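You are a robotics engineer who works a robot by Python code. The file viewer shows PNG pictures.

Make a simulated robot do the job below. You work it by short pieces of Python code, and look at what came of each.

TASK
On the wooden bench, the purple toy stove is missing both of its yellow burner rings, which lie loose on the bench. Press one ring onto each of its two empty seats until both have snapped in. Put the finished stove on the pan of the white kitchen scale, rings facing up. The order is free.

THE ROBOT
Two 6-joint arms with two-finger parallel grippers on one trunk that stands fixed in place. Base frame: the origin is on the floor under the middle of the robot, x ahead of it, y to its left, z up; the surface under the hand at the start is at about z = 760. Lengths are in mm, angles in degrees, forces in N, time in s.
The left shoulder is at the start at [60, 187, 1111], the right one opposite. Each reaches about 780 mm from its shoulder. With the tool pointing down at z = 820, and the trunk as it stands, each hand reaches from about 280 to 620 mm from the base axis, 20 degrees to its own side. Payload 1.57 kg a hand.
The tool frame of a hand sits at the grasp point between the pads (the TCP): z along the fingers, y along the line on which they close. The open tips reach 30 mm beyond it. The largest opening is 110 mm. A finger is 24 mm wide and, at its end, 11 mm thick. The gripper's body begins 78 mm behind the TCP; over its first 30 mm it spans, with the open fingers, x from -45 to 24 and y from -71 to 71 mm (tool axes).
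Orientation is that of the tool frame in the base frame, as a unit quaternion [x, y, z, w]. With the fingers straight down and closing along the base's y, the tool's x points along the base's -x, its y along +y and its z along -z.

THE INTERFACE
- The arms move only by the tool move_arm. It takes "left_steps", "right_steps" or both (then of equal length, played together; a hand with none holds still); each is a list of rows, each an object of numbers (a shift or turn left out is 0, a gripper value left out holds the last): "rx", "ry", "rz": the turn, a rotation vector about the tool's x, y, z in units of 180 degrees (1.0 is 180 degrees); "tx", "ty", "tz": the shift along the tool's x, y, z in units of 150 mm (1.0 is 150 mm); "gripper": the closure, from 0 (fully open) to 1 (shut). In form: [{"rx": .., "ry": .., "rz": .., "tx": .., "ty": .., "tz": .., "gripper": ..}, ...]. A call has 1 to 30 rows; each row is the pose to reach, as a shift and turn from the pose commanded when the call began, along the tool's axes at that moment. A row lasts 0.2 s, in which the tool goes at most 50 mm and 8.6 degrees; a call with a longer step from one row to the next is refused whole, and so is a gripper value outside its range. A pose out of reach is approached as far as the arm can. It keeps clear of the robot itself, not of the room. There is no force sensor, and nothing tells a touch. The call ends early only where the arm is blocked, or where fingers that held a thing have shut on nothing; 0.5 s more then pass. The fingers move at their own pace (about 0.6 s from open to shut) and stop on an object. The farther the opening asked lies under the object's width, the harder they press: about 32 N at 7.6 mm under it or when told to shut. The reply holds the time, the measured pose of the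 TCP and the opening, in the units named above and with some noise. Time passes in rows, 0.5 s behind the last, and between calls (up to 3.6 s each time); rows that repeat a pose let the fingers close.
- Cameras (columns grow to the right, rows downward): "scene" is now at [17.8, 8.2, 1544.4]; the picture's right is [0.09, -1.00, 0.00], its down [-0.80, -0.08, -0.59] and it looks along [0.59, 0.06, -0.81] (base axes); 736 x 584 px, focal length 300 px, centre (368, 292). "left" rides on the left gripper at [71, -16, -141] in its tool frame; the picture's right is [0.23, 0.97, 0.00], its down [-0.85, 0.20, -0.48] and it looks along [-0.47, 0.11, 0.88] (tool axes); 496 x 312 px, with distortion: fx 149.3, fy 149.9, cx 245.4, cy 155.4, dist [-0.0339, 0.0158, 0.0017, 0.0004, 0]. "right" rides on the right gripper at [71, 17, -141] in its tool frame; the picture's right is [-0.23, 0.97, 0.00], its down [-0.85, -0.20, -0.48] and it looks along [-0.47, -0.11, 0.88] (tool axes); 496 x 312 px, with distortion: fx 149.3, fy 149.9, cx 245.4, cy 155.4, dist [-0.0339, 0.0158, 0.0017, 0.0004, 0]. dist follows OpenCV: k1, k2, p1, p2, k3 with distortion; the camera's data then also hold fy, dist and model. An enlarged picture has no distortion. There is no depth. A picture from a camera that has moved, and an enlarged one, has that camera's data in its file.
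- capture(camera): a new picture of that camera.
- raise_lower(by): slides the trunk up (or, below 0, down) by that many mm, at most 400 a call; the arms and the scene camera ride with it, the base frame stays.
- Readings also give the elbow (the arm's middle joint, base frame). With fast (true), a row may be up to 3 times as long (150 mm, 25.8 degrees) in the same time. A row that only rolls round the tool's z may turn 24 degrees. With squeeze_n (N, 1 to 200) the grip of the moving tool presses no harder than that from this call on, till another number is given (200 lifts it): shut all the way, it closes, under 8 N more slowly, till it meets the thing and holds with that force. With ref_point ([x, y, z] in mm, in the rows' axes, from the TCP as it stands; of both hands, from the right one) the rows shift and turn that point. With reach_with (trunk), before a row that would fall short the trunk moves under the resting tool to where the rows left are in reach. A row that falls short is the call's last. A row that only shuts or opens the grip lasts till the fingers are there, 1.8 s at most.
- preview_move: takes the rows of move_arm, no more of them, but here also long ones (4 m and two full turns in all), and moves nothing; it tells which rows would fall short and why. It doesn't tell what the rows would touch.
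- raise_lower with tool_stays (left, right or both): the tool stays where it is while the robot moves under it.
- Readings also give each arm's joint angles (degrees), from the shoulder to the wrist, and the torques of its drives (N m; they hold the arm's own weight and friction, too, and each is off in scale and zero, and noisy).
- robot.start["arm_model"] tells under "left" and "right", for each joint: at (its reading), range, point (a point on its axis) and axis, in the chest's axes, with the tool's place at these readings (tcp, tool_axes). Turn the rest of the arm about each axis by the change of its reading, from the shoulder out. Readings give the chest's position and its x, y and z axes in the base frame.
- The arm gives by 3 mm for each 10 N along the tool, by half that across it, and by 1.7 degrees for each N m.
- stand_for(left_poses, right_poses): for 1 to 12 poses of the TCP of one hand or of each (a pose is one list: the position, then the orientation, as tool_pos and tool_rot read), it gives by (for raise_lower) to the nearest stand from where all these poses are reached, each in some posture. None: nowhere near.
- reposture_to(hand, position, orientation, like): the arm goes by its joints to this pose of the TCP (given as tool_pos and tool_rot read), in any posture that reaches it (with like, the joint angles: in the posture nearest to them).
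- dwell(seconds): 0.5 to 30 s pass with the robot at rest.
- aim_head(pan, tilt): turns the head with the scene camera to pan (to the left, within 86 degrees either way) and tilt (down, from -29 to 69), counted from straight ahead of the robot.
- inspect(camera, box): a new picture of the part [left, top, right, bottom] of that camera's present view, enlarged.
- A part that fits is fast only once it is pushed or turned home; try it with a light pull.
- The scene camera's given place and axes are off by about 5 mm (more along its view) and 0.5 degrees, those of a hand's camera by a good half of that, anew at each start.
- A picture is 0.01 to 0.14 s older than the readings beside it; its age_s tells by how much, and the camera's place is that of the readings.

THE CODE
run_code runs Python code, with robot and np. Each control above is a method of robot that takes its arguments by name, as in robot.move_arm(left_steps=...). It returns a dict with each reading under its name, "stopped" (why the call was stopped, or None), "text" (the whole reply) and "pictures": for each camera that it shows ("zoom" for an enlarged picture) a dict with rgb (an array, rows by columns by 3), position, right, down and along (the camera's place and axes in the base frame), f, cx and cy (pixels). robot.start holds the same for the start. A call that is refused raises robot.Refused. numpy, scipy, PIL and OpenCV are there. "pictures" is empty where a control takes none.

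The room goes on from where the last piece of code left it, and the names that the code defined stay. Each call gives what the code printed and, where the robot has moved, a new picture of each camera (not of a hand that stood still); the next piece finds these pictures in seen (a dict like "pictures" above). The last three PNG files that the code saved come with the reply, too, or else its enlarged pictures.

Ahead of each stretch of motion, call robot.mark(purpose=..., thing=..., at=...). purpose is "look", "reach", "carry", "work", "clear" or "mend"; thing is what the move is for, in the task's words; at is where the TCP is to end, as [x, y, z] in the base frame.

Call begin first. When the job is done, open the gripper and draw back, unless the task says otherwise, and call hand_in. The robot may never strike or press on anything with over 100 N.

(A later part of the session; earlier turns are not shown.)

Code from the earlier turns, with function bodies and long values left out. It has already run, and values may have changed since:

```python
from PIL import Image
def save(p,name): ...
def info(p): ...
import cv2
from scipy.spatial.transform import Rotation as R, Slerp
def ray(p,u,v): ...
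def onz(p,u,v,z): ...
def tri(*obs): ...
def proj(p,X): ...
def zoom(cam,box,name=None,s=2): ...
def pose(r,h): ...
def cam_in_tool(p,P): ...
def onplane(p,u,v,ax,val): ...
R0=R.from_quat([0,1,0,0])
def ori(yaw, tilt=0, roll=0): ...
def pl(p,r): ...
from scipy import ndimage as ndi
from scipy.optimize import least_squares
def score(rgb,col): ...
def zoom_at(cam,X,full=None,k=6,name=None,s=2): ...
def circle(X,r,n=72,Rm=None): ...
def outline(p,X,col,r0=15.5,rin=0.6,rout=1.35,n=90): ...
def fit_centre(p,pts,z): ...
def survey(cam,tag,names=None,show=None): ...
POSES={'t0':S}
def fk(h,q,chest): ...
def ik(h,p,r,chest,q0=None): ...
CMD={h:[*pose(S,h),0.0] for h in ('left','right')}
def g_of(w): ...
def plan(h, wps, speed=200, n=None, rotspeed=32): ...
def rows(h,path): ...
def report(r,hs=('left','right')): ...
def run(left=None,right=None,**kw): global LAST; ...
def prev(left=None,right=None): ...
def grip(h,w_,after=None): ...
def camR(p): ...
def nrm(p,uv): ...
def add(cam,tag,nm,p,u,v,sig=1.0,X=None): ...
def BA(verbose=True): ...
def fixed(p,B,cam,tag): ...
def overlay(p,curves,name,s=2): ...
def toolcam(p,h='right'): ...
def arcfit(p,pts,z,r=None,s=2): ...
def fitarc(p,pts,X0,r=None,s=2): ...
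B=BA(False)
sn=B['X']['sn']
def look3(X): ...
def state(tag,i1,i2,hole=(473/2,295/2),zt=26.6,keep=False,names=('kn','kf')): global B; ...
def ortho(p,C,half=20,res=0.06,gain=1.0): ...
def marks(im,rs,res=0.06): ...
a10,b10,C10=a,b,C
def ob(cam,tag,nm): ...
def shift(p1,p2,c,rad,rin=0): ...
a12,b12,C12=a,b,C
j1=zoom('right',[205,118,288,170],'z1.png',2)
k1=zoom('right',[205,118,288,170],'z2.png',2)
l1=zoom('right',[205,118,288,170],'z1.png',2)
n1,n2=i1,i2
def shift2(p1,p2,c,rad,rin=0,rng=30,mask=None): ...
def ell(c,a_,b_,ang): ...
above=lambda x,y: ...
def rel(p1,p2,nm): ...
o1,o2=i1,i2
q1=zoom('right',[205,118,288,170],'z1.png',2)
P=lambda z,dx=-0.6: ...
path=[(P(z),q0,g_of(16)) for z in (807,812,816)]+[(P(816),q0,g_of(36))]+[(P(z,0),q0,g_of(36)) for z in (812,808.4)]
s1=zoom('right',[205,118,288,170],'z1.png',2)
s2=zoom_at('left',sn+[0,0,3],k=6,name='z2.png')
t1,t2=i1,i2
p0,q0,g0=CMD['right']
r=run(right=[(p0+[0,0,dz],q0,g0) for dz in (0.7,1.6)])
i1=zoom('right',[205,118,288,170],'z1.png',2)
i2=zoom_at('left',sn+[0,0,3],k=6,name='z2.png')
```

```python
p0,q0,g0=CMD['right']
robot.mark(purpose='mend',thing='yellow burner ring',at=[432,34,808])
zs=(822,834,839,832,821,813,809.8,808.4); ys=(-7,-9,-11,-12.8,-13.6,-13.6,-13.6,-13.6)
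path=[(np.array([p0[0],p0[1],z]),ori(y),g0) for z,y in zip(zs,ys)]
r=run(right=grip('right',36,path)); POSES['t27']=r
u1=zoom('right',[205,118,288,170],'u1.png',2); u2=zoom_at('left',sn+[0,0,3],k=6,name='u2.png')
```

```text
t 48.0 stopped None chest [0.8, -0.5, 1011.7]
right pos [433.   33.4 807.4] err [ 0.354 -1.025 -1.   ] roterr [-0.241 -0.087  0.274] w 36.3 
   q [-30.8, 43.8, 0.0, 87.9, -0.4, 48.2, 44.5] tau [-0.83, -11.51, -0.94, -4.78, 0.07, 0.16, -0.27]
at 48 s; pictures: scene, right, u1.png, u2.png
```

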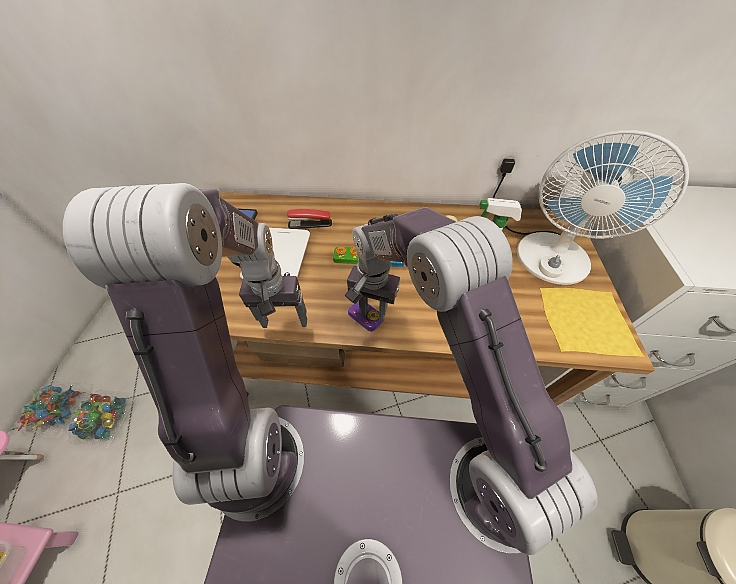

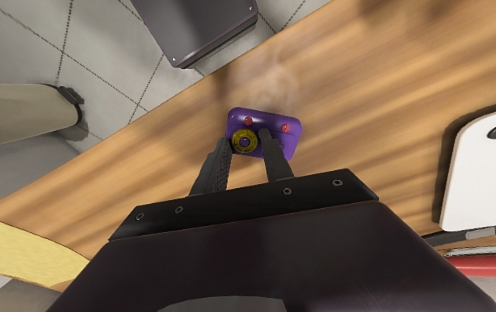

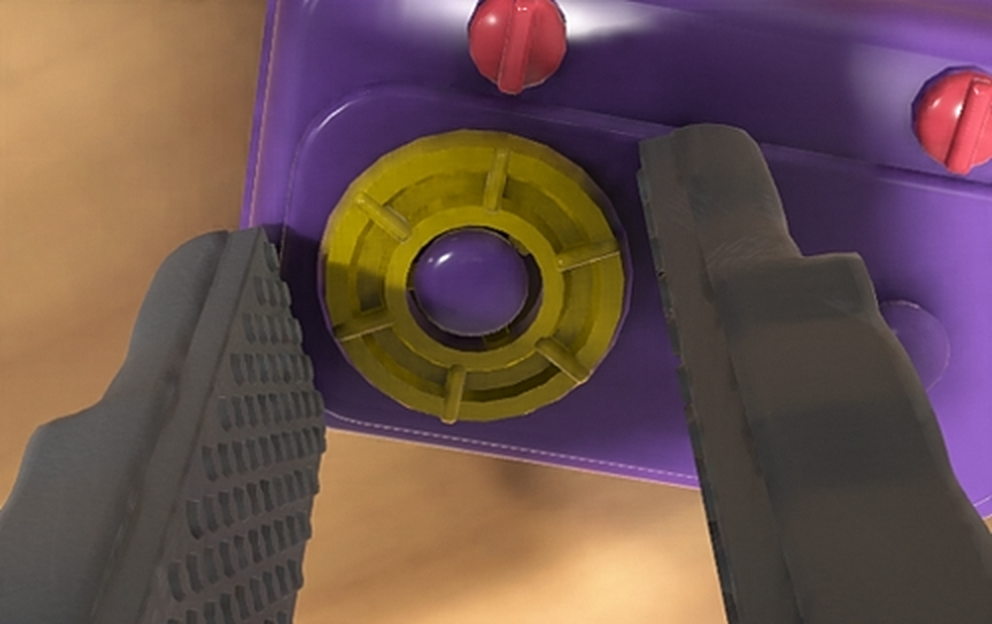

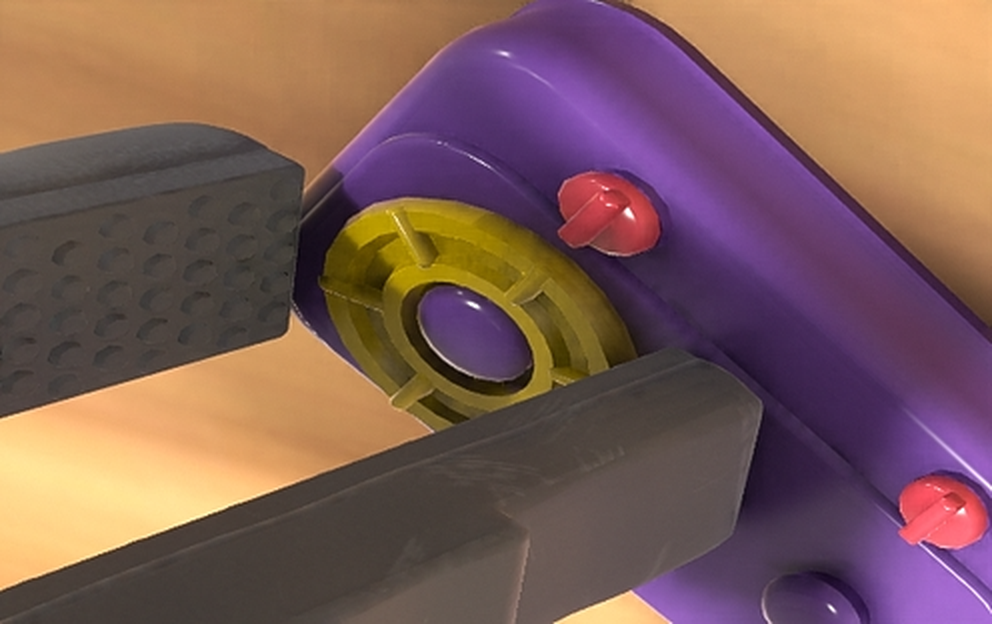

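```python
p0,q0,g0=CMD['right']
robot.mark(purpose='work',thing='yellow burner ring',at=[432,34,811])
P=lambda z,dx=-0.8: np.array([p0[0]+dx,p0[1],z])
path=[(P(815),q0,g0),(P(818),q0,g0),(P(818),q0,g_of(16))]+[(P(z),q0,g_of(16)) for z in (814,811,808.5,806,803,800,796.5,793.5,793.5)]
r=run(right=path,squeeze_n=200); POSES['t28']=r
i1,i2,i3=look3(sn)
```

```text
t 51.5 stopped stopped in row 12 (right hand): the arm was blocked; the commanded pose is now the measured one chest [1.1, 0.1, 1011.2]
right pos [435.3  35.8 810.6] err [ 3.454  1.375 17.1  ] roterr [-0.081 -0.683  0.16 ] w 16.4 
   q [-30.9, 43.5, 0.0, 87.8, -0.5, 48.1, 44.6] tau [-0.85, -8.15, -0.96, -3.53, 0.09, 0.22, -0.26]
time_s: 51.5
left_tool_pos: [368.9, 246.7, 842.2]
left_tool_rot: [-0.061, 0.998, 0.001, 0.0]
left_gripper_width: 84.3
left_joint angles: [10.5, 21.1, 0.0, 121.4, -0.2, 37.5, -3.4]
left_joint torques: [0.3, -8.66, -0.46, -3.46, -0.04, 0.01, 0.01]
left_elbow: [192.6, 213.3, 1266.8]
right_tool_pos: [435.3, 35.8, 810.6]
right_tool_rot: [0.117, 0.993, 0.0, 0.006]
right_gripper_width: 16.4
right_joint angles: [-30.9, 43.5, 0.0, 87.8, -0.5, 48.1, 44.6]
right_joint torques: [-0.85, -8.15, -0.96, -3.53, 0.09, 0.22, -0.26]
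right_elbow: [252.4, -74.8, 1192.9]
right joints allow a turn about the tool's z of: [120.0, -210.0]
trunk travel left (down, up): [-540.0, 450.0]
chest position: [1.1, 0.1, 1011.2]
chest axes: [[1.0, 0.0001, -0.001], [-0.0001, 1.0, -0.0008], [0.001, 0.0008, 1.0]]
head pan, tilt: [5.4, 53.5]
stopped in row 12 (right hand): the arm was blocked; the commanded pose is now the measured one
at 51 s; pictures: scene, right, z1.png, z2.png, z3.png
```

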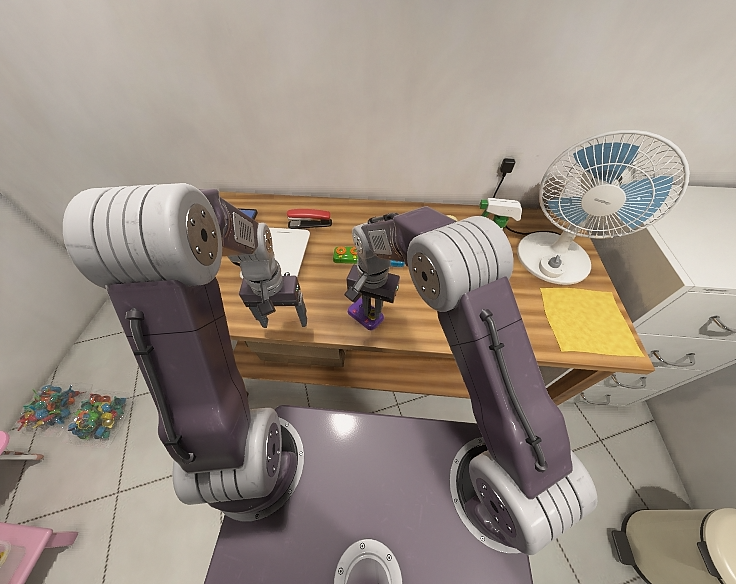

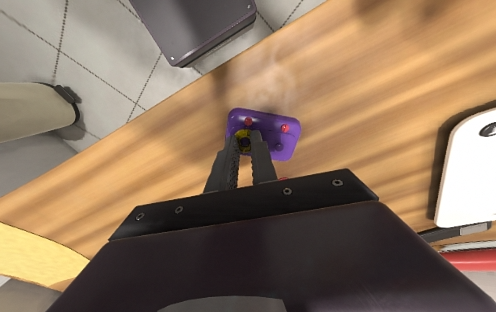

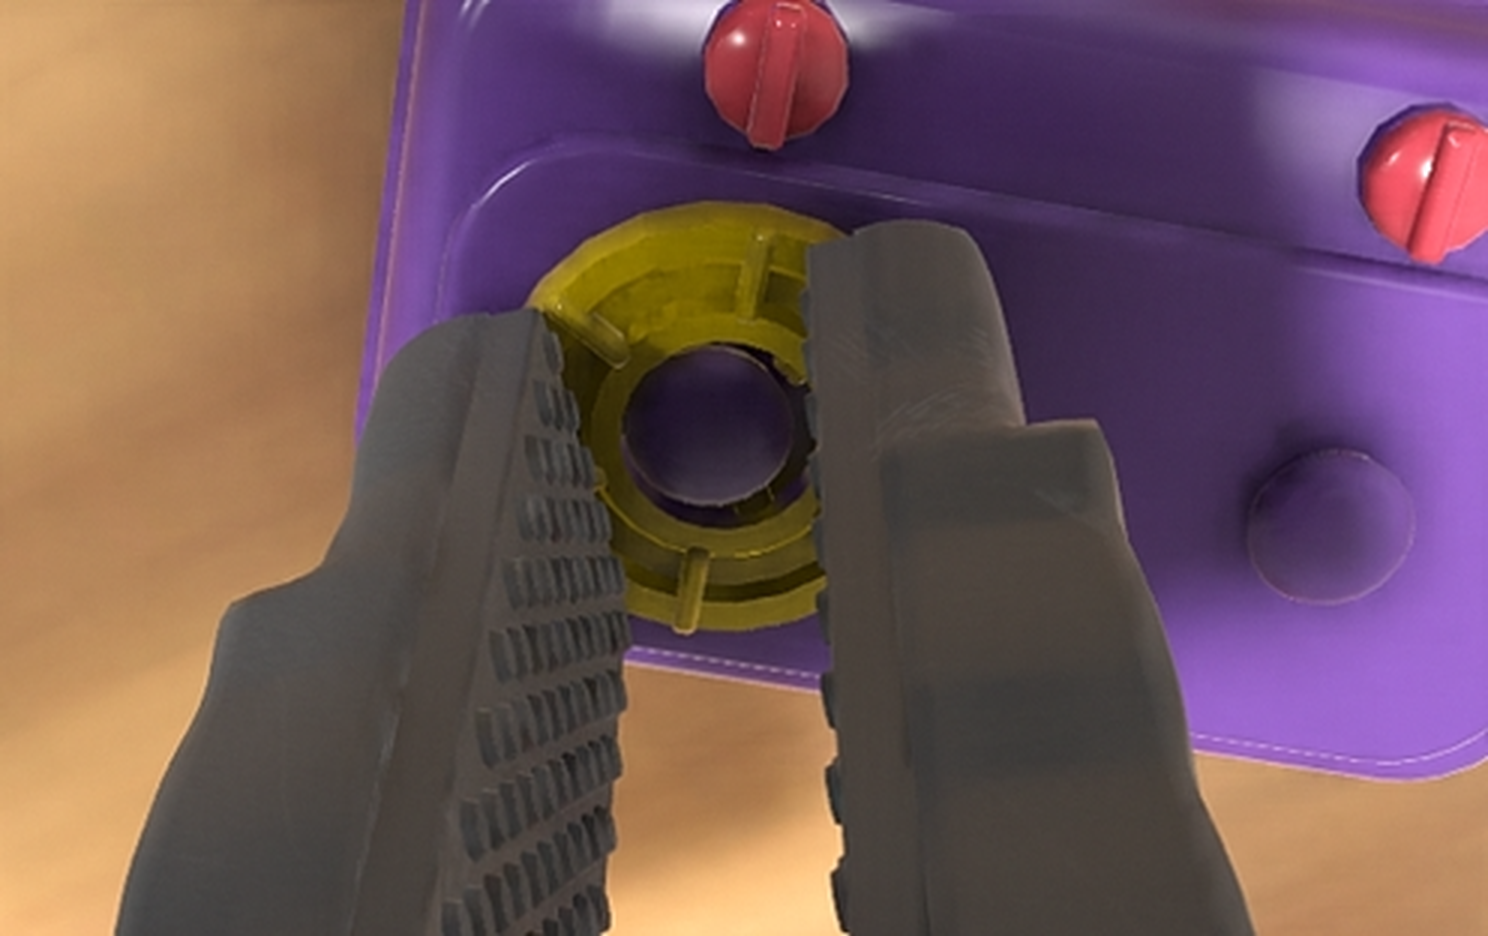

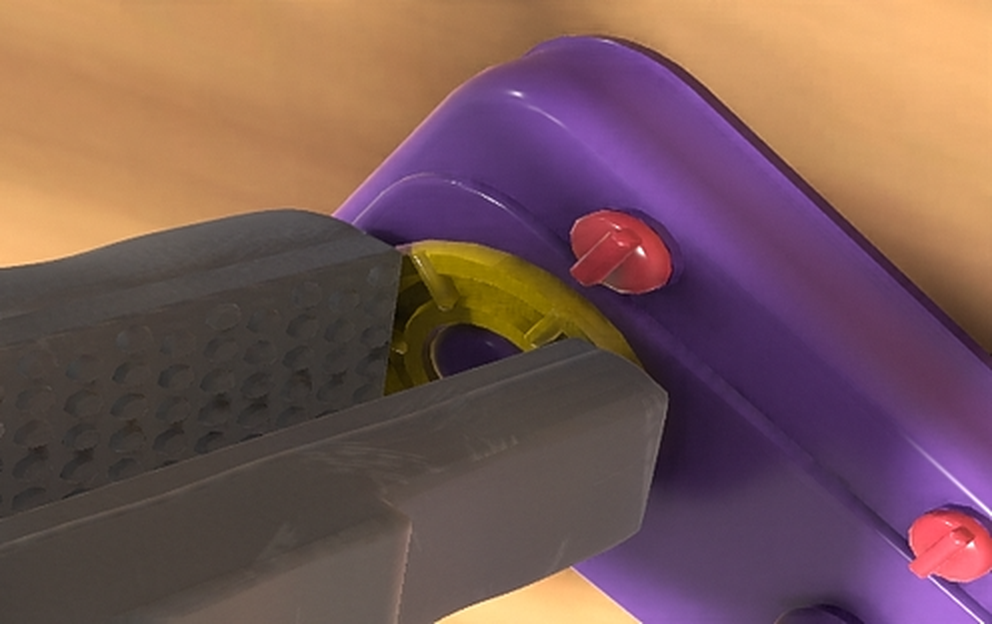

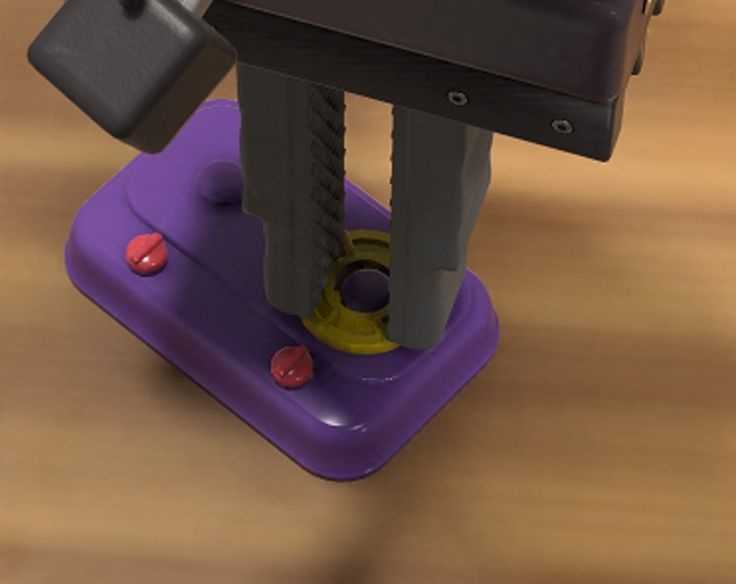

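```python
CMD['right']=[*pose(r,'right'),CMD['right'][2]]
def localcam(p):
    q=toolcam(p); out=dict(p)
    out['position']=R0.apply(q['position'])
    for k in ('right','down','along'): out[k]=R0.apply(q[k])
    return out
def fit_edges(p,C,kind):
    res=0.05; im=ortho(p,C,10,res).astype(np.float32); n=im.shape[0]
    L=np.log(im+6)
    if kind=='y': ring=L[...,1]-L[...,2]; 
    else: ring=L[...,2]-L[...,0]
    lum=L.mean(2)
    G=cv2.GaussianBlur(im[...,1],(0,0),1.5); Bl=cv2.GaussianBlur(im[...,2] if kind=='y' else im[...,0],(0,0),1.5)
    def sc(img,x,angs):
        f=lambda r_: ndi.map_coordinates(img,[n/2-(x[0]+r_*np.cos(angs))/res,n/2-(x[1]+r_*np.sin(angs))/res],order=1)
        a_,b_=f(x[2]-0.2),f(x[2]+0.2); return (b_-a_)/(a_+b_+10)
    from scipy.optimize import minimize
    A=np.linspace(0,2*np.pi,120,endpoint=False)
    best=min((minimize(lambda x:-np.tanh(3*sc(G,x,A)).mean(),[i,j,6.9],method='Nelder-Mead',options=dict(initial_simplex=np.array([i,j,6.9])+0.2*np.vstack([np.zeros(3),np.eye(3)]))) for i in(-.5,0,.5) for j in(-.5,0,.5)),key=lambda s:s.fun); h=best.x
    d=np.array(p['position'])-C; sl=d[:2]/d[2]; a0=np.arctan2(-sl[1],-sl[0]); A2=a0+np.linspace(-1.9,1.9,90)
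    c0=h[:2]+1.4*sl
    best=min((minimize(lambda x:np.tanh(3*sc(Bl,[x[0],x[1],5.95],A2)).mean(),c0+[i,j],method='Nelder-Mead',options=dict(initial_simplex=c0+[i,j]+0.2*np.vstack([np.zeros(2),np.eye(2)]))) for i in(-.5,0,.5) for j in(-.6,0,.6)),key=lambda s:s.fun); s=best.x
    vis=(255*(im/255).clip(0,1)**0.6).astype(np.uint8)
    for (x,y,r_),col in (((h[0],h[1],h[2]),(255,0,0)),((s[0],s[1],5.95),(0,255,0))):
        for t in A[::4]: cv2.circle(vis,(int(round(n/2-(y+r_*np.sin(t))/res)),int(round(n/2-(x+r_*np.cos(t))/res))),1,col,-1)
    return h,s,sl,vis
tiles=[]
for k in [('right','t0'),('right','t4'),('right','t5'),('left','t4')]:
    h,s,sl,vis=fit_edges(ob(*k,'pb'),B['X']['pb']+[0,0,1.9],'b'); o=s-h[:2]; print(k,h,sl,'depth',o@sl/(sl@sl),'cross',np.cross(np.r_[sl/np.linalg.norm(sl),0],np.r_[o,0])[2]); tiles.append(vis)
def centring(p,nm,zt=27.5):
    q=localcam(p); C=onz(q,238,145,-zt); h,s,sl,vis=fit_edges(q,C,'y'); o=s-h[:2]; print(nm,'hole r',h[2].round(2),'stud-hole',o,'ring-stud (d=1.5)',-(o-1.5*sl)); return vis
for p,nm,zt in [(a10,'t10',26),(a12,'t12',26),(l1,'t16',28),(n1,'t18',27),(o1,'t20',26.6),(q1,'t22',28),(s1,'t24',27.5),(u1,'t27',27.3)]: tiles.append(centring(p,nm,zt))
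Image.fromarray(np.vstack([np.hstack(tiles[i:i+4]) for i in (0,4,8)])).save('z1.png')
```

```text
('right', 't0') [-0.129  0.012  6.755] [-0.411 -0.152] depth -0.049436567329383715 cross 0.19383151507261948
('right', 't4') [-0.147 -0.097  6.842] [-0.379 -0.415] depth 1.4350445847048185 cross 0.14854169401856943
('right', 't5') [-0.235 -0.223  6.856] [-0.508 -0.581] depth 1.4133999017462995 cross 0.08107334018206586
('left', 't4') [-0.275 -0.089  6.834] [-0.987 -0.104] depth 1.23053584601003 cross 0.01660497668547567
t10 hole r 6.85 stud-hole [-0.811 -0.403] ring-stud (d=1.5) [0.172 0.565]
t12 hole r 6.84 stud-hole [-0.676 -0.424] ring-stud (d=1.5) [0.037 0.586]
t16 hole r 6.88 stud-hole [-0.697  0.37 ] ring-stud (d=1.5) [ 0.058 -0.207]
t18 hole r 6.83 stud-hole [-0.999  0.129] ring-stud (d=1.5) [0.36  0.033]
t20 hole r 6.82 stud-hole [-0.961  0.027] ring-stud (d=1.5) [0.322 0.135]
t22 hole r 6.92 stud-hole [-0.787  0.153] ring-stud (d=1.5) [0.148 0.009]
t24 hole r 6.89 stud-hole [-0.931  0.05 ] ring-stud (d=1.5) [0.292 0.112]
t27 hole r 6.85 stud-hole [-0.948 -0.062] ring-stud (d=1.5) [0.309 0.224]
at 51 s; pictures: z1.png
```

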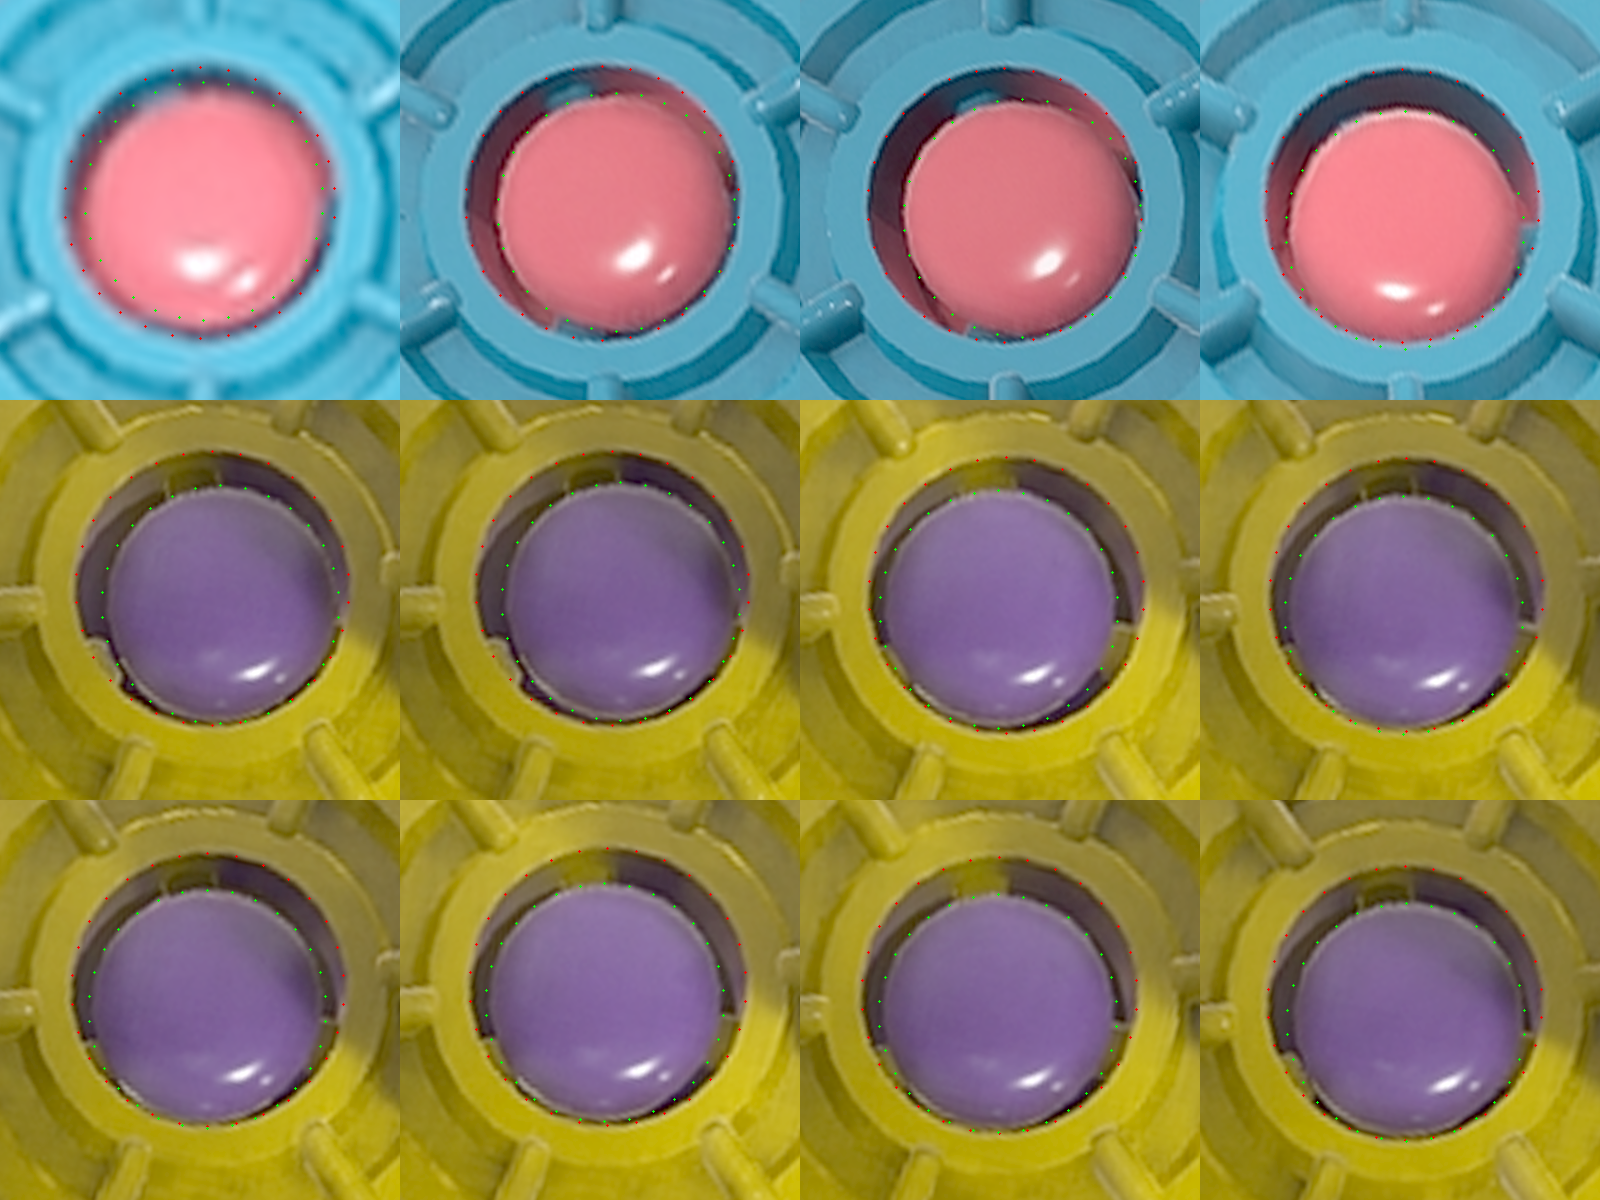

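```python
p0,q0,g0=CMD['right']
robot.mark(purpose='mend',thing='yellow burner ring',at=[435,35,816])
path=[(p0+[0,0,4],q0,g0),(p0+[0,0,8],ori(-13.6),g0)]
r=run(right=grip('right',36,path)); POSES['t29']=r
i1=zoom('right',[205,118,288,170],'z1.png',2); i2=zoom_at('left',sn+[3,1,3],k=6,name='z2.png')
def find_hole(p,zt,uv=(238,140)):
    q=localcam(p); C=onz(q,*uv,-zt)
    pts=outline(q,C-[0,0,1.9],'yellow',16)
    if pts is not None:
        _,x,e=fit_centre(q,pts,C[2]-1.9); C=np.array([x[0],x[1],C[2]])
    h,s,sl,vis=fit_edges(q,C,'y'); o=s-h[:2]
    print('hole in hand (fwd,left)',C[:2]+h[:2],'r',h[2].round(2),'ring-stud',-(o-1.5*sl)); return C[:2]+h[:2],vis
_,v1=find_hole(u1,27.3); _,v2=find_hole(i1,r['right_tool_pos'][2]-781)
bb=fixed(u2,B,'left','t9'); C=onz(bb,468/2,336/2,781); h,s,sl,v3=fit_edges(bb,C,'y'); print('t27 left view',s-h[:2],sl)
Image.fromarray(np.hstack([v1,v2,v3])).save('z3.png')
```

```text
t 52.3 stopped None chest [1.1, 0.1, 1011.7]
right pos [434.3  35.4 817.2] err [-1.  -0.4 -1.4] roterr [-0.114  0.014  0.16 ] w 36.5 
   q [-30.8, 43.0, 0.0, 87.1, -0.2, 49.8, 44.3] tau [-0.66, -11.05, -1.07, -4.7, 0.11, 0.09, -0.31]
hole in hand (fwd,left) [-1.255  0.123] r 6.84 ring-stud [0.317 0.228]
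hole in hand (fwd,left) [0.518 0.597] r 6.84 ring-stud [0.155 0.634]
t27 left view [-0.941  0.716] [-0.667  0.924]
at 52 s; pictures: scene, right, z1.png, z2.png, z3.png
```

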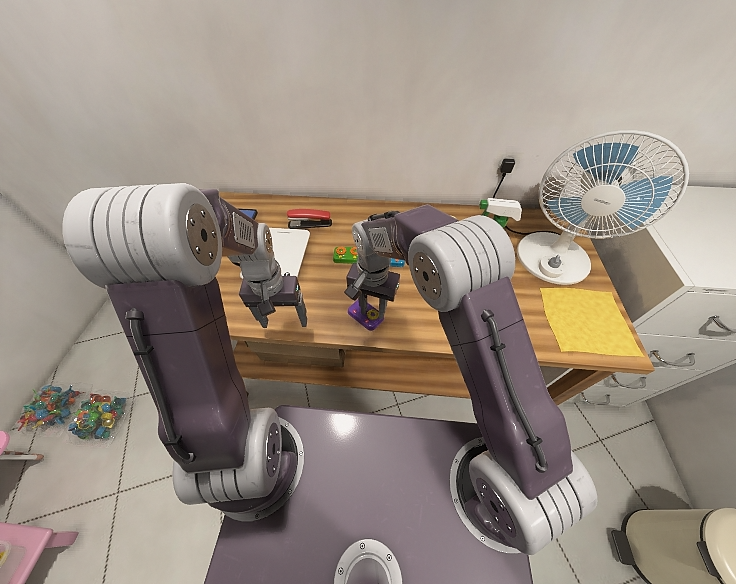

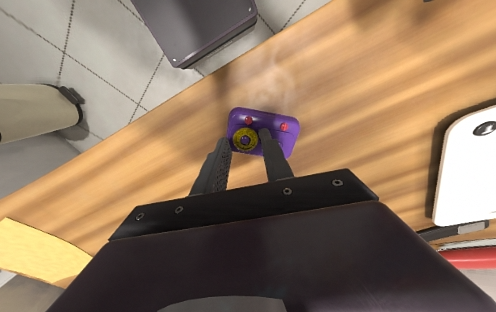

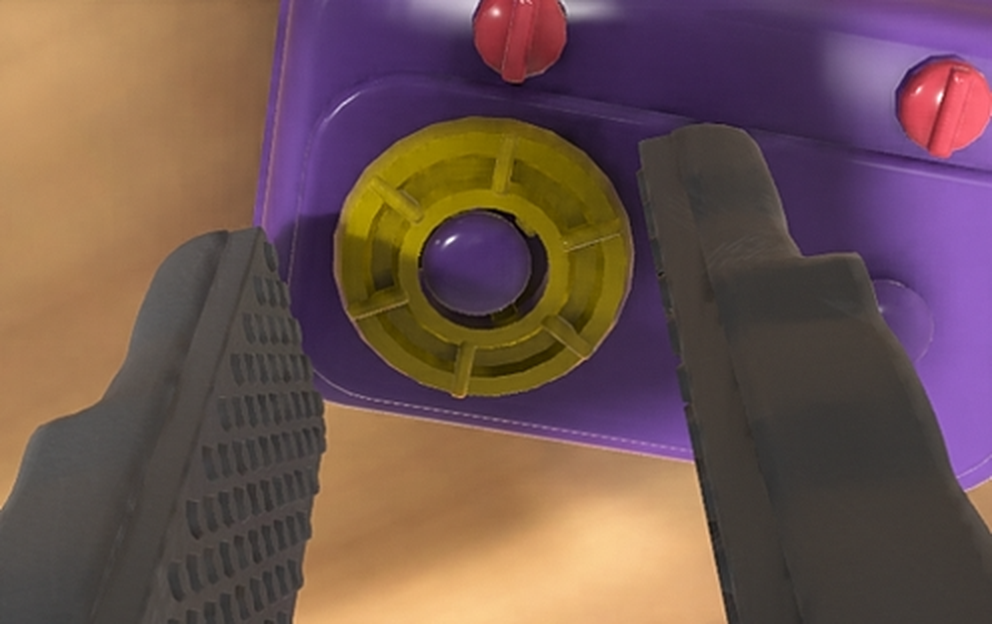

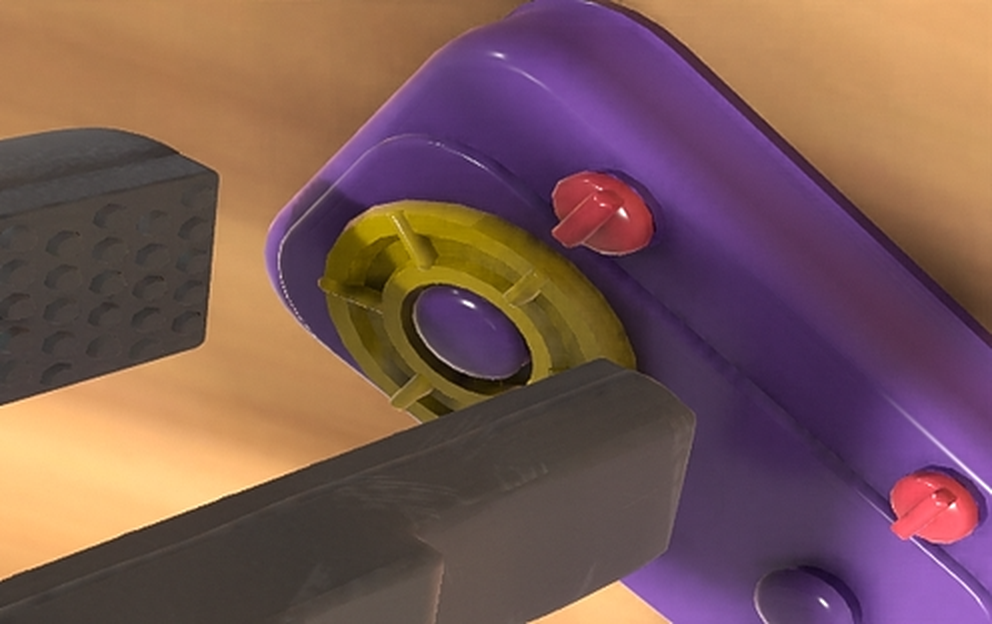

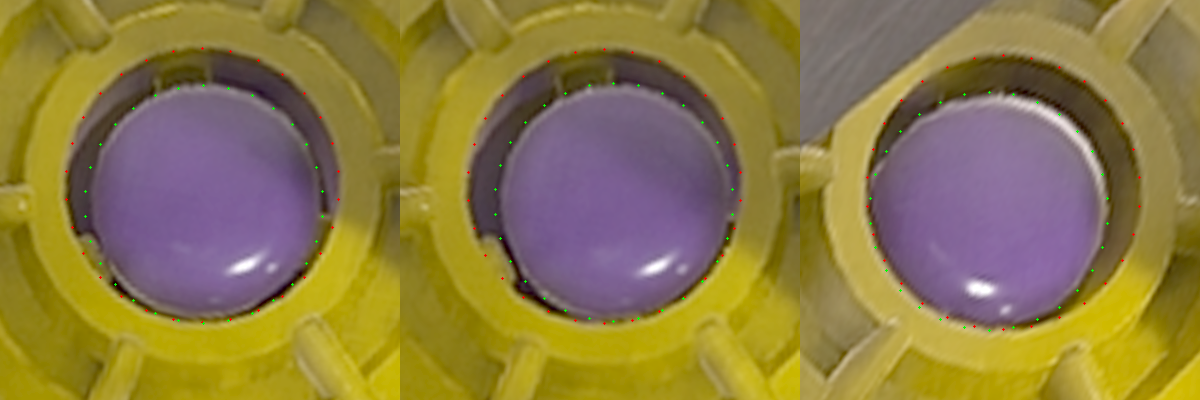

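```python
p0,q0,g0=CMD['right']
robot.mark(purpose='mend',thing='yellow burner ring',at=[435,35,809])
d=R.from_euler('z',-13.6,degrees=True).apply([0.8,0.3,0])
path=[(p0+d+[0,0,-5],q0,g0),(p0+d+[0,0,-8.4],q0,g0)]
r=run(right=grip('right',22,path),squeeze_n=20); POSES['t30']=r
w1=zoom('right',[205,118,288,170],'z1.png',2); w2=zoom_at('left',sn+[3,1,3],k=6)
find_hole(w1,27.5,(238,144))
p0,q0,g0=CMD['right']
r=run(right=[(p0+[0,0,1],q0,g0),(p0+[0,0,3],q0,g0)]); POSES['t31']=r
i1=zoom('right',[205,118,288,170],'z2.png',2); i2=zoom_at('left',sn+[3,1,3],k=6)
Image.fromarray(np.vstack([w2['rgb'],i2['rgb']])).resize((992,1248),Image.LANCZOS).save('z3.png')
```

```text
t 55.0 stopped stopped in row 3 (right hand): the held thing left the tool; the commanded pose is now the measured one chest [1.3, 0.0, 1011.7]
right pos [435.1  33.9 810.7] err [-1.048 -2.003  0.5  ] roterr [0.255 0.2   0.046] w 23.5 
   q [-30.4, 43.9, 0.0, 87.0, 0.4, 49.0, 43.6] tau [-1.32, -11.47, -0.89, -4.68, 0.02, 0.13, -0.24]
time_s: 55.0
left_tool_pos: [368.8, 246.5, 842.2]
left_tool_rot: [-0.06, 0.998, 0.001, -0.001]
left_gripper_width: 84.3
left_joint angles: [10.5, 21.1, 0.0, 121.5, -0.2, 37.4, -3.4]
left_joint torques: [0.21, -9.38, -0.46, -3.56, 0.02, -0.08, 0.01]
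left_elbow: [190.0, 209.2, 1267.0]
right_tool_pos: [435.1, 33.9, 810.7]
right_tool_rot: [0.118, 0.993, 0.002, -0.002]
right_gripper_width: 23.5
right_joint angles: [-30.4, 43.9, 0.0, 87.0, 0.4, 49.0, 43.6]
right_joint torques: [-1.32, -11.47, -0.89, -4.68, 0.02, 0.13, -0.24]
right_elbow: [251.2, -74.2, 1191.5]
right joints allow a turn about the tool's z of: [130.0, -210.0]
trunk travel left (down, up): [-539.0, 451.0]
chest position: [1.3, 0.0, 1011.7]
chest axes: [[1.0, 0.0, -0.0014], [0.0, 1.0, -0.0008], [0.0014, 0.0008, 1.0]]
head pan, tilt: [5.4, 53.5]
stopped in row 3 (right hand): the held thing left the tool; the commanded pose is now the measured one
hole in hand (fwd,left) [-1.676  0.959] r 7.12 ring-stud [-0.013 -1.686]
t 55.7 stopped None chest [0.1, 1.2, 1011.0]
right pos [435.7  33.7 813.2] err [-0.448 -2.203  0.   ] roterr [0.241 0.087 0.16 ] w 23.5 
   q [-30.4, 43.5, 0.0, 87.0, 0.3, 49.4, 43.6] tau [-0.61, -11.65, -1.06, -4.78, 0.16, 0.22, -0.31]
at 56 s; pictures: scene, right, z1.png, z2.png, z3.png
```

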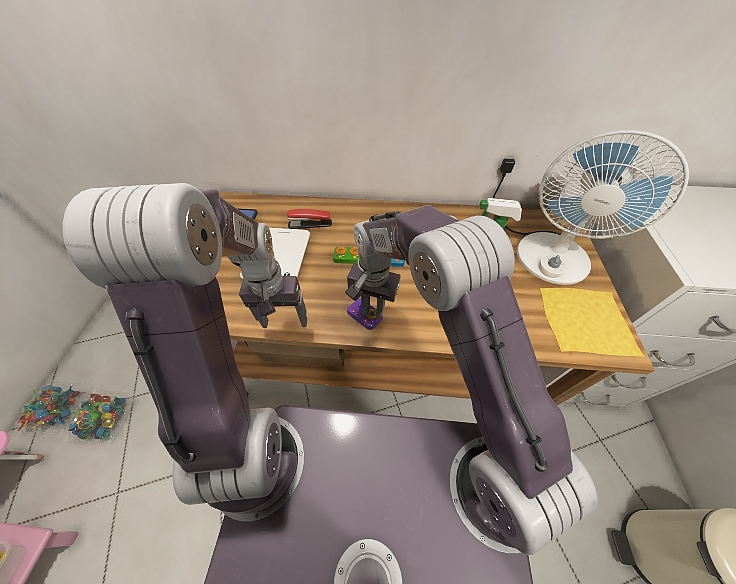

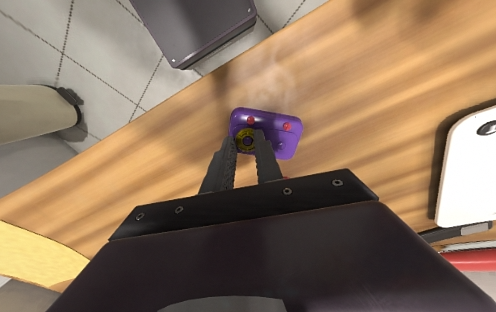

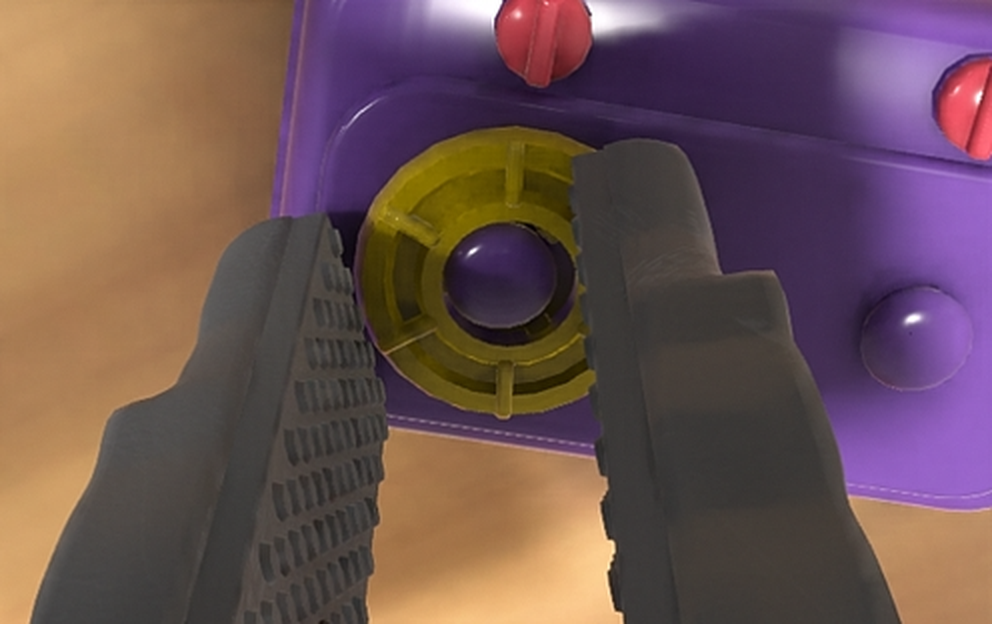

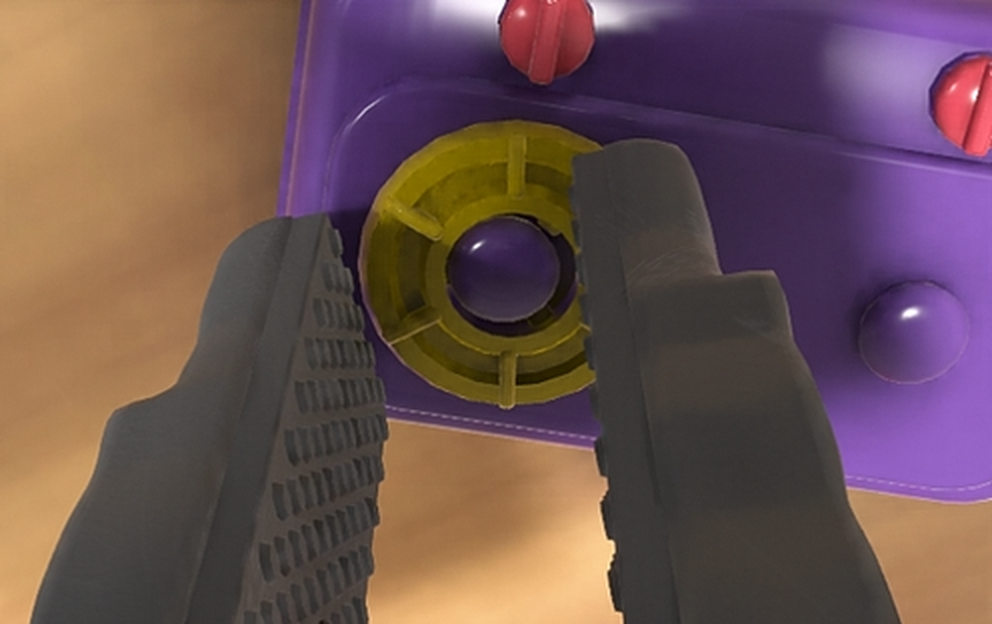

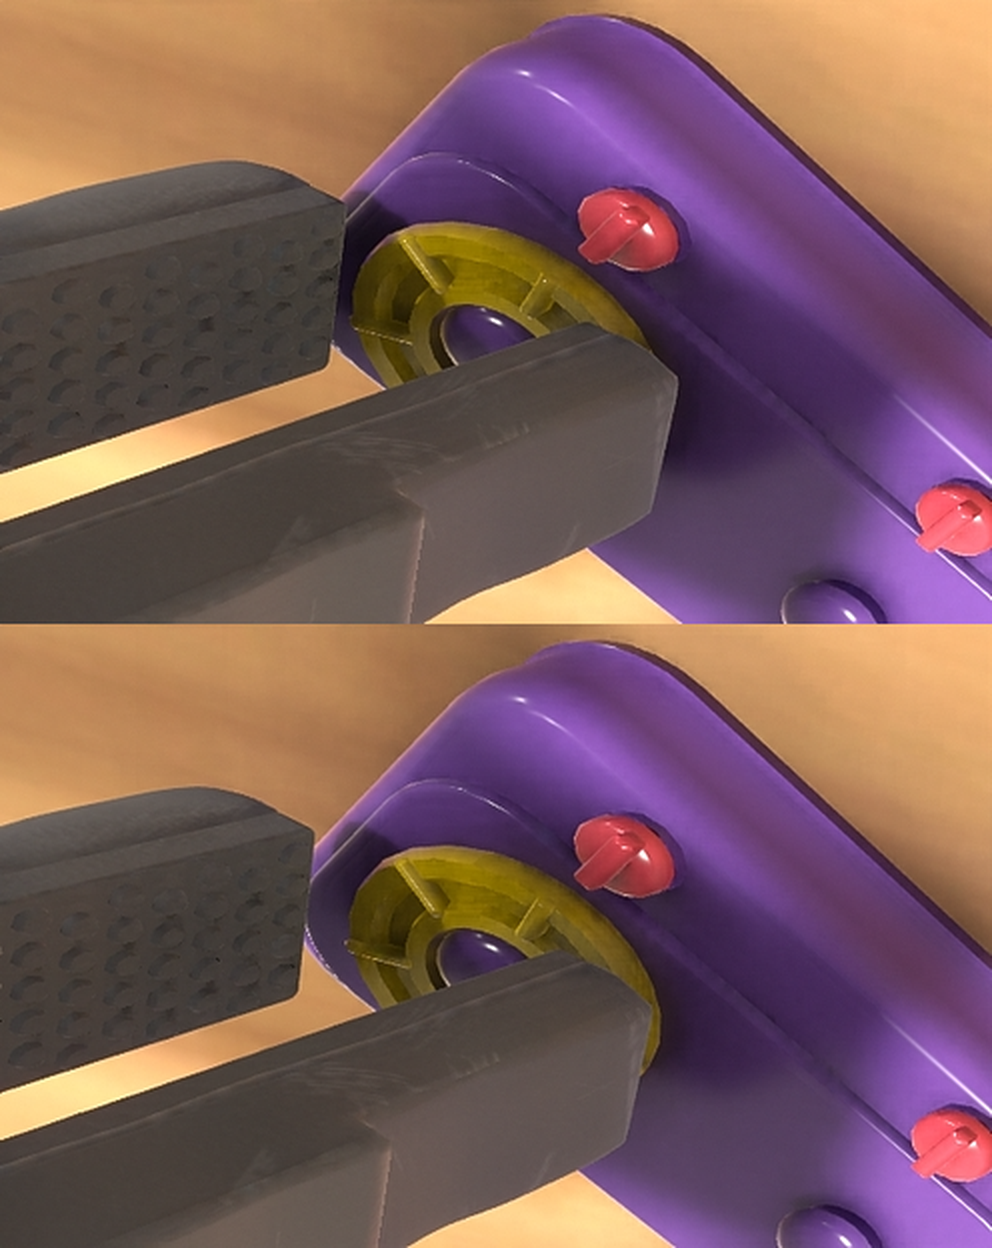

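```python
CMD['right']=[pose(r,'right')[0]+[0,0,0.3],ori(-13.6),CMD['right'][2]]
def handpose(p,ref=u1,pts=((259,22),(478,60)),rads=(21,17),z0=-28.5):
    # stove shift in hand axes (fwd,left,up) and turn against the reference picture
    q0=localcam(ref); q=localcam(p); X=[onz(q0,*c,z0) for c in pts]; UV=[]
    for c,rd in zip(pts,rads):
        s,n=shift2(ref,p,c,rd); UV.append(np.array(c)+s+[p['cx']-ref['cx'],p['cy']-ref['cy']])
    f=lambda x:(proj(q,R.from_euler('z',x[3],degrees=True).apply(X)+x[:3])-UV).ravel()
    return least_squares(f,np.zeros(4)).x
wide=lambda: zoom('right',[211,114,294,166])
x=handpose(wide()); print('now',x)
print('ring top in hand',onz(localcam(i1),511/2,276/2,-27.3+x[2]), 'ref',onz(localcam(u1),475/2,288/2,-27.3))
for p,nm in [(j1,'t14'),(k1,'t15'),(a12,'t12'),(n1,'t18'),(o1,'t20'),(q1,'t22'),(s1,'t24')]: print(nm,handpose(p,l1,((279,26),(480,94)),(24,13)))
a_=localcam(u1); b_=localcam(l1)
for p,nm,zz in [(u1,'t27',-27.3),(l1,'t16',-28),(k1,'t15',-26.2),(s1,'t24',-27.5)]:
    q=localcam(p); pts=outline(q,onz(q,238,143,zz-1.9),'yellow',16); print(nm,zz,fit_centre(q,pts,zz-1.9)[1:])
```

```text
now [ 1.771  2.932 -6.026  0.758]
ring top in hand [  0.76    3.57  -33.326] ref [ -1.335   0.303 -27.3  ]
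t14 [-0.501  0.117  1.408  0.032]
t15 [-0.649  0.676  1.334 -0.504]
t12 [-0.315 -0.854  1.533  0.04 ]
t18 [-0.368 -0.147  0.266  0.063]
t20 [-0.238 -0.143  0.728  0.416]
t22 [-0.033 -0.163  0.731  0.337]
t24 [-0.498  0.15   0.651  0.302]
t27 -27.3 (array([-2.006,  0.217, 14.298, -0.08 ,  0.251]), 0.5875230333899494)
t16 -28 (array([-1.161,  0.243, 14.427,  0.067,  0.44 ]), 0.6160352678005652)
t15 -26.2 (array([-1.756,  1.233, 14.426,  0.183,  0.436]), 0.4426083945891827)
t24 -27.5 (array([-1.306,  0.723, 14.438,  0.159,  0.445]), 0.6154190435095648)
at 56 s; pictures: 386_zoom.png
```

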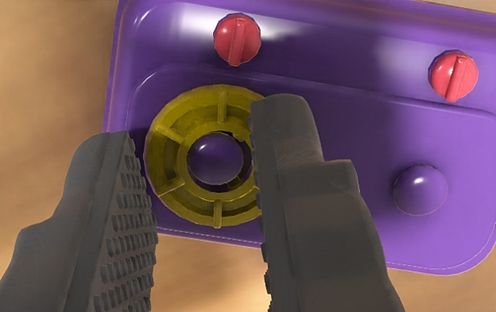

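```python
p0,q0,g0=CMD['right']
robot.mark(purpose='mend',thing='yellow burner ring',at=[437,37,808])
d=R.from_euler('z',-13.6,degrees=True).apply([1.2,3.3,0])
path=[(p0+d*0.5,q0,g_of(37)),(p0+d,q0,g_of(37)),(p0+d+[0,0,-1.5],q0,g_of(37)),(p0+d+[0,0,-5.6],q0,g_of(37))]
r=run(right=path); POSES['t32']=r
i1=zoom('right',[205,118,288,170],'z1.png',2); i2=zoom_at('left',sn+[5,3,3],k=6,name='z2.png')
x=handpose(wide()); print('now',x)
```

```text
t 56.9 stopped None chest [0.2, 1.3, 1011.0]
right pos [437.5  38.6 808.1] err [-0.142  1.975  0.2  ] roterr [0.155 0.328 0.16 ] w 37.1 
   q [-30.7, 44.9, 0.0, 85.6, 0.3, 49.5, 43.9] tau [-1.1, -11.14, -0.98, -5.32, 0.1, 0.08, -0.25]
now [ 0.462 -1.108 -0.341  0.727]
at 57 s; pictures: scene, right, z1.png, z2.png
```

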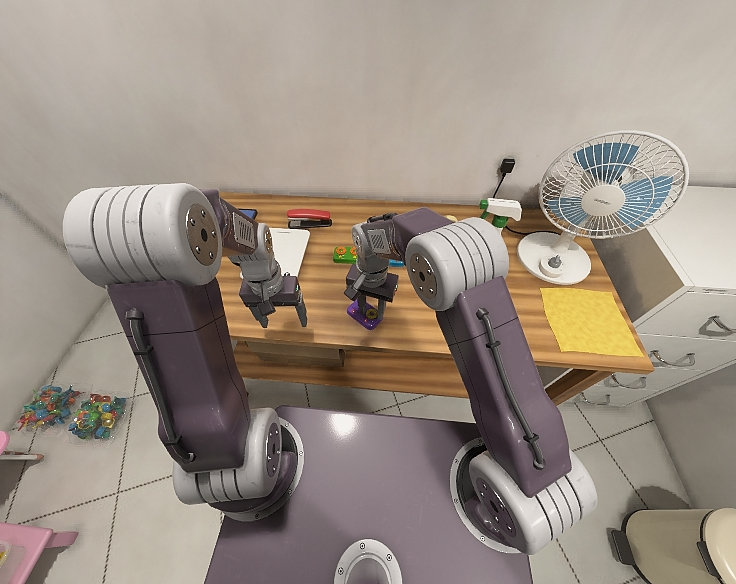

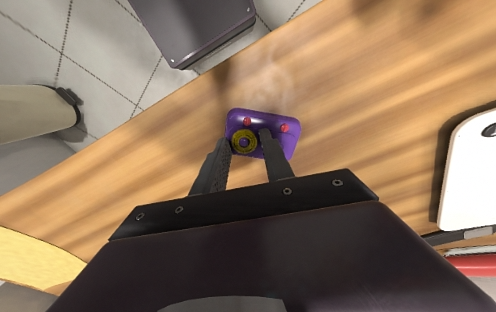

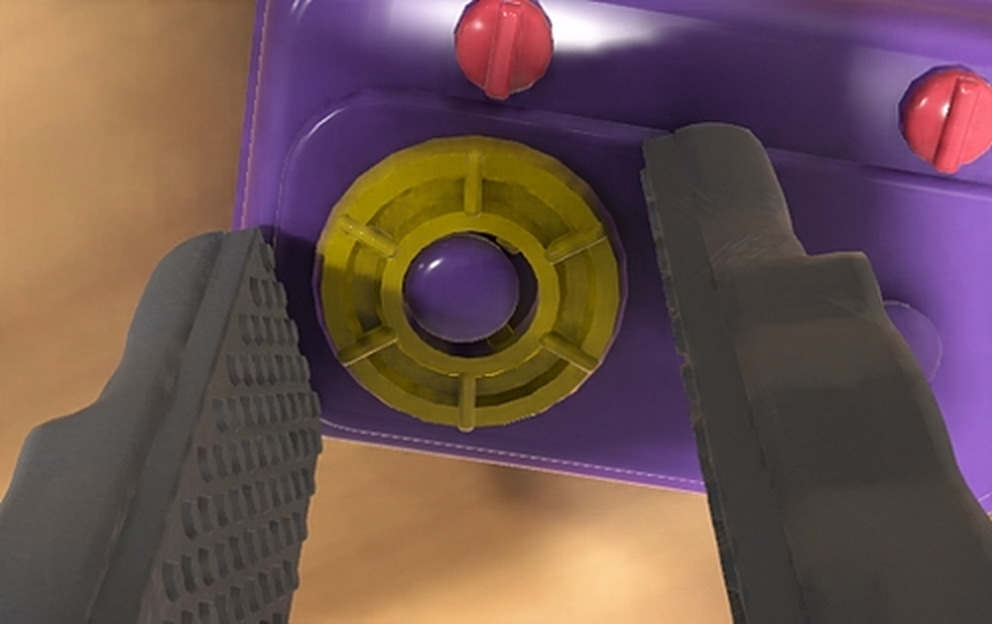

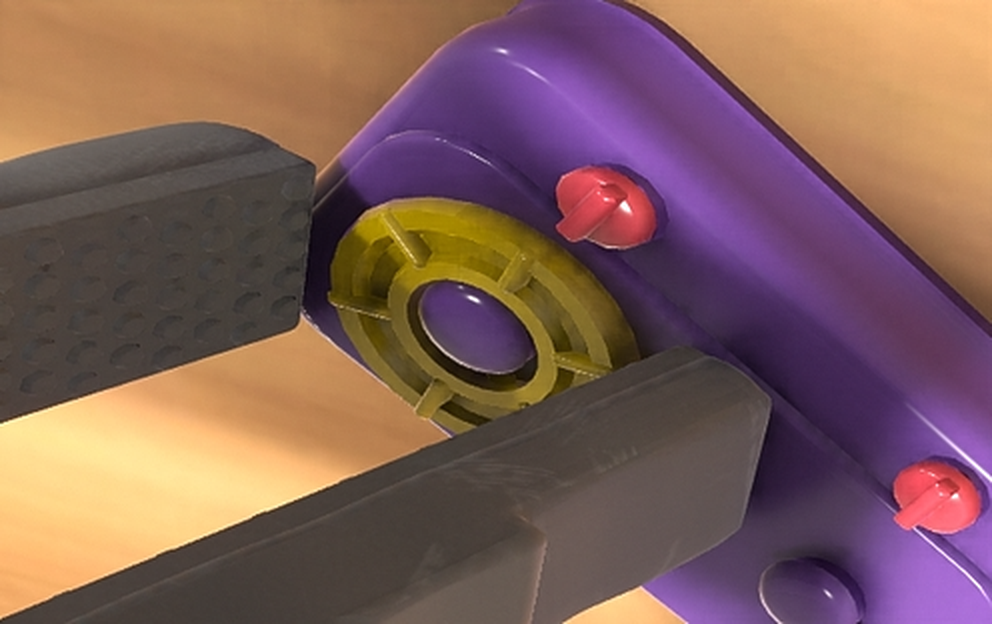

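```python
x1,x2=i1,i2
r=run(right=grip('right',22),squeeze_n=10); POSES['t33']=r
if not r['stopped'] and r['right_gripper_width']>28.5:
    w1=zoom('right',[205,118,288,170],'z1.png',2); w2=zoom_at('left',sn+[5,3,3],k=6)
    print(handpose(wide()), shift2(x1,w1,(235,146),62,36))
    p0,q0,g0=CMD['right']; ZS=p0[2]
    robot.mark(purpose='work',thing='yellow burner ring',at=[437,37,808])
    d=R.from_euler('z',-13.6,degrees=True).apply([-0.1,-0.8,0])
    path=[(p0+d*min(1,i/2)+[0,0,dz],q0,g0) for i,dz in enumerate((6,28,55,70,62,38,16,7,5))]
    r=run(right=path,squeeze_n=25); POSES['t34']=r
    i1=zoom('right',[205,118,288,170],'z2.png',2); i2=zoom_at('left',sn+[5,3,3],k=6,name='z3.png')
    x=handpose(wide()); print('now',x, shift2(w1,i1,(237,146),62,36))
    ring=onz(localcam(i1),*(np.array([237.5,144])+shift2(u1,i1,(237.5,144),42,30)[0]),-27.3); stud=R.from_euler('z',x[3],degrees=True).apply([-1.335-0.31,0.303-0.22,0])+x[:3]
    print('ring',ring,'stud',stud)
```

```text
t 58.2 stopped None chest [0.1, 1.3, 1011.0]
right pos [438.   38.6 808.6] err [0.358 1.975 0.7  ] roterr [ 0.569 -0.068  0.16 ] w 29.6 
   q [-30.6, 44.6, 0.0, 86.1, 0.5, 48.9, 43.7] tau [-0.13, -10.72, -1.01, -4.15, 0.06, 0.25, -0.31]
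[-0.04  -0.036 -1.079  0.823] (array([ 1.205, -5.732]), np.float64(0.897887647151947))
t 60.3 stopped None chest [0.1, 1.3, 1011.0]
right pos [435.9  36.7 813.5] err [-1.457  0.829  0.6  ] roterr [ 0.455 -0.054  0.16 ] w 29.3 
   q [-30.6, 43.9, 0.0, 86.4, 0.4, 49.4, 43.7] tau [-0.75, -11.65, -0.8, -4.85, 0.12, 0.12, -0.29]
now [ 0.452  0.88  -5.354  0.762] (array([-0.024,  0.068]), np.float64(0.9673759937286377))
ring [ -1.967   0.257 -27.3  ] stud [-1.194  0.941 -5.354]
at 60 s; pictures: scene, right, z1.png, z2.png, z3.png
```

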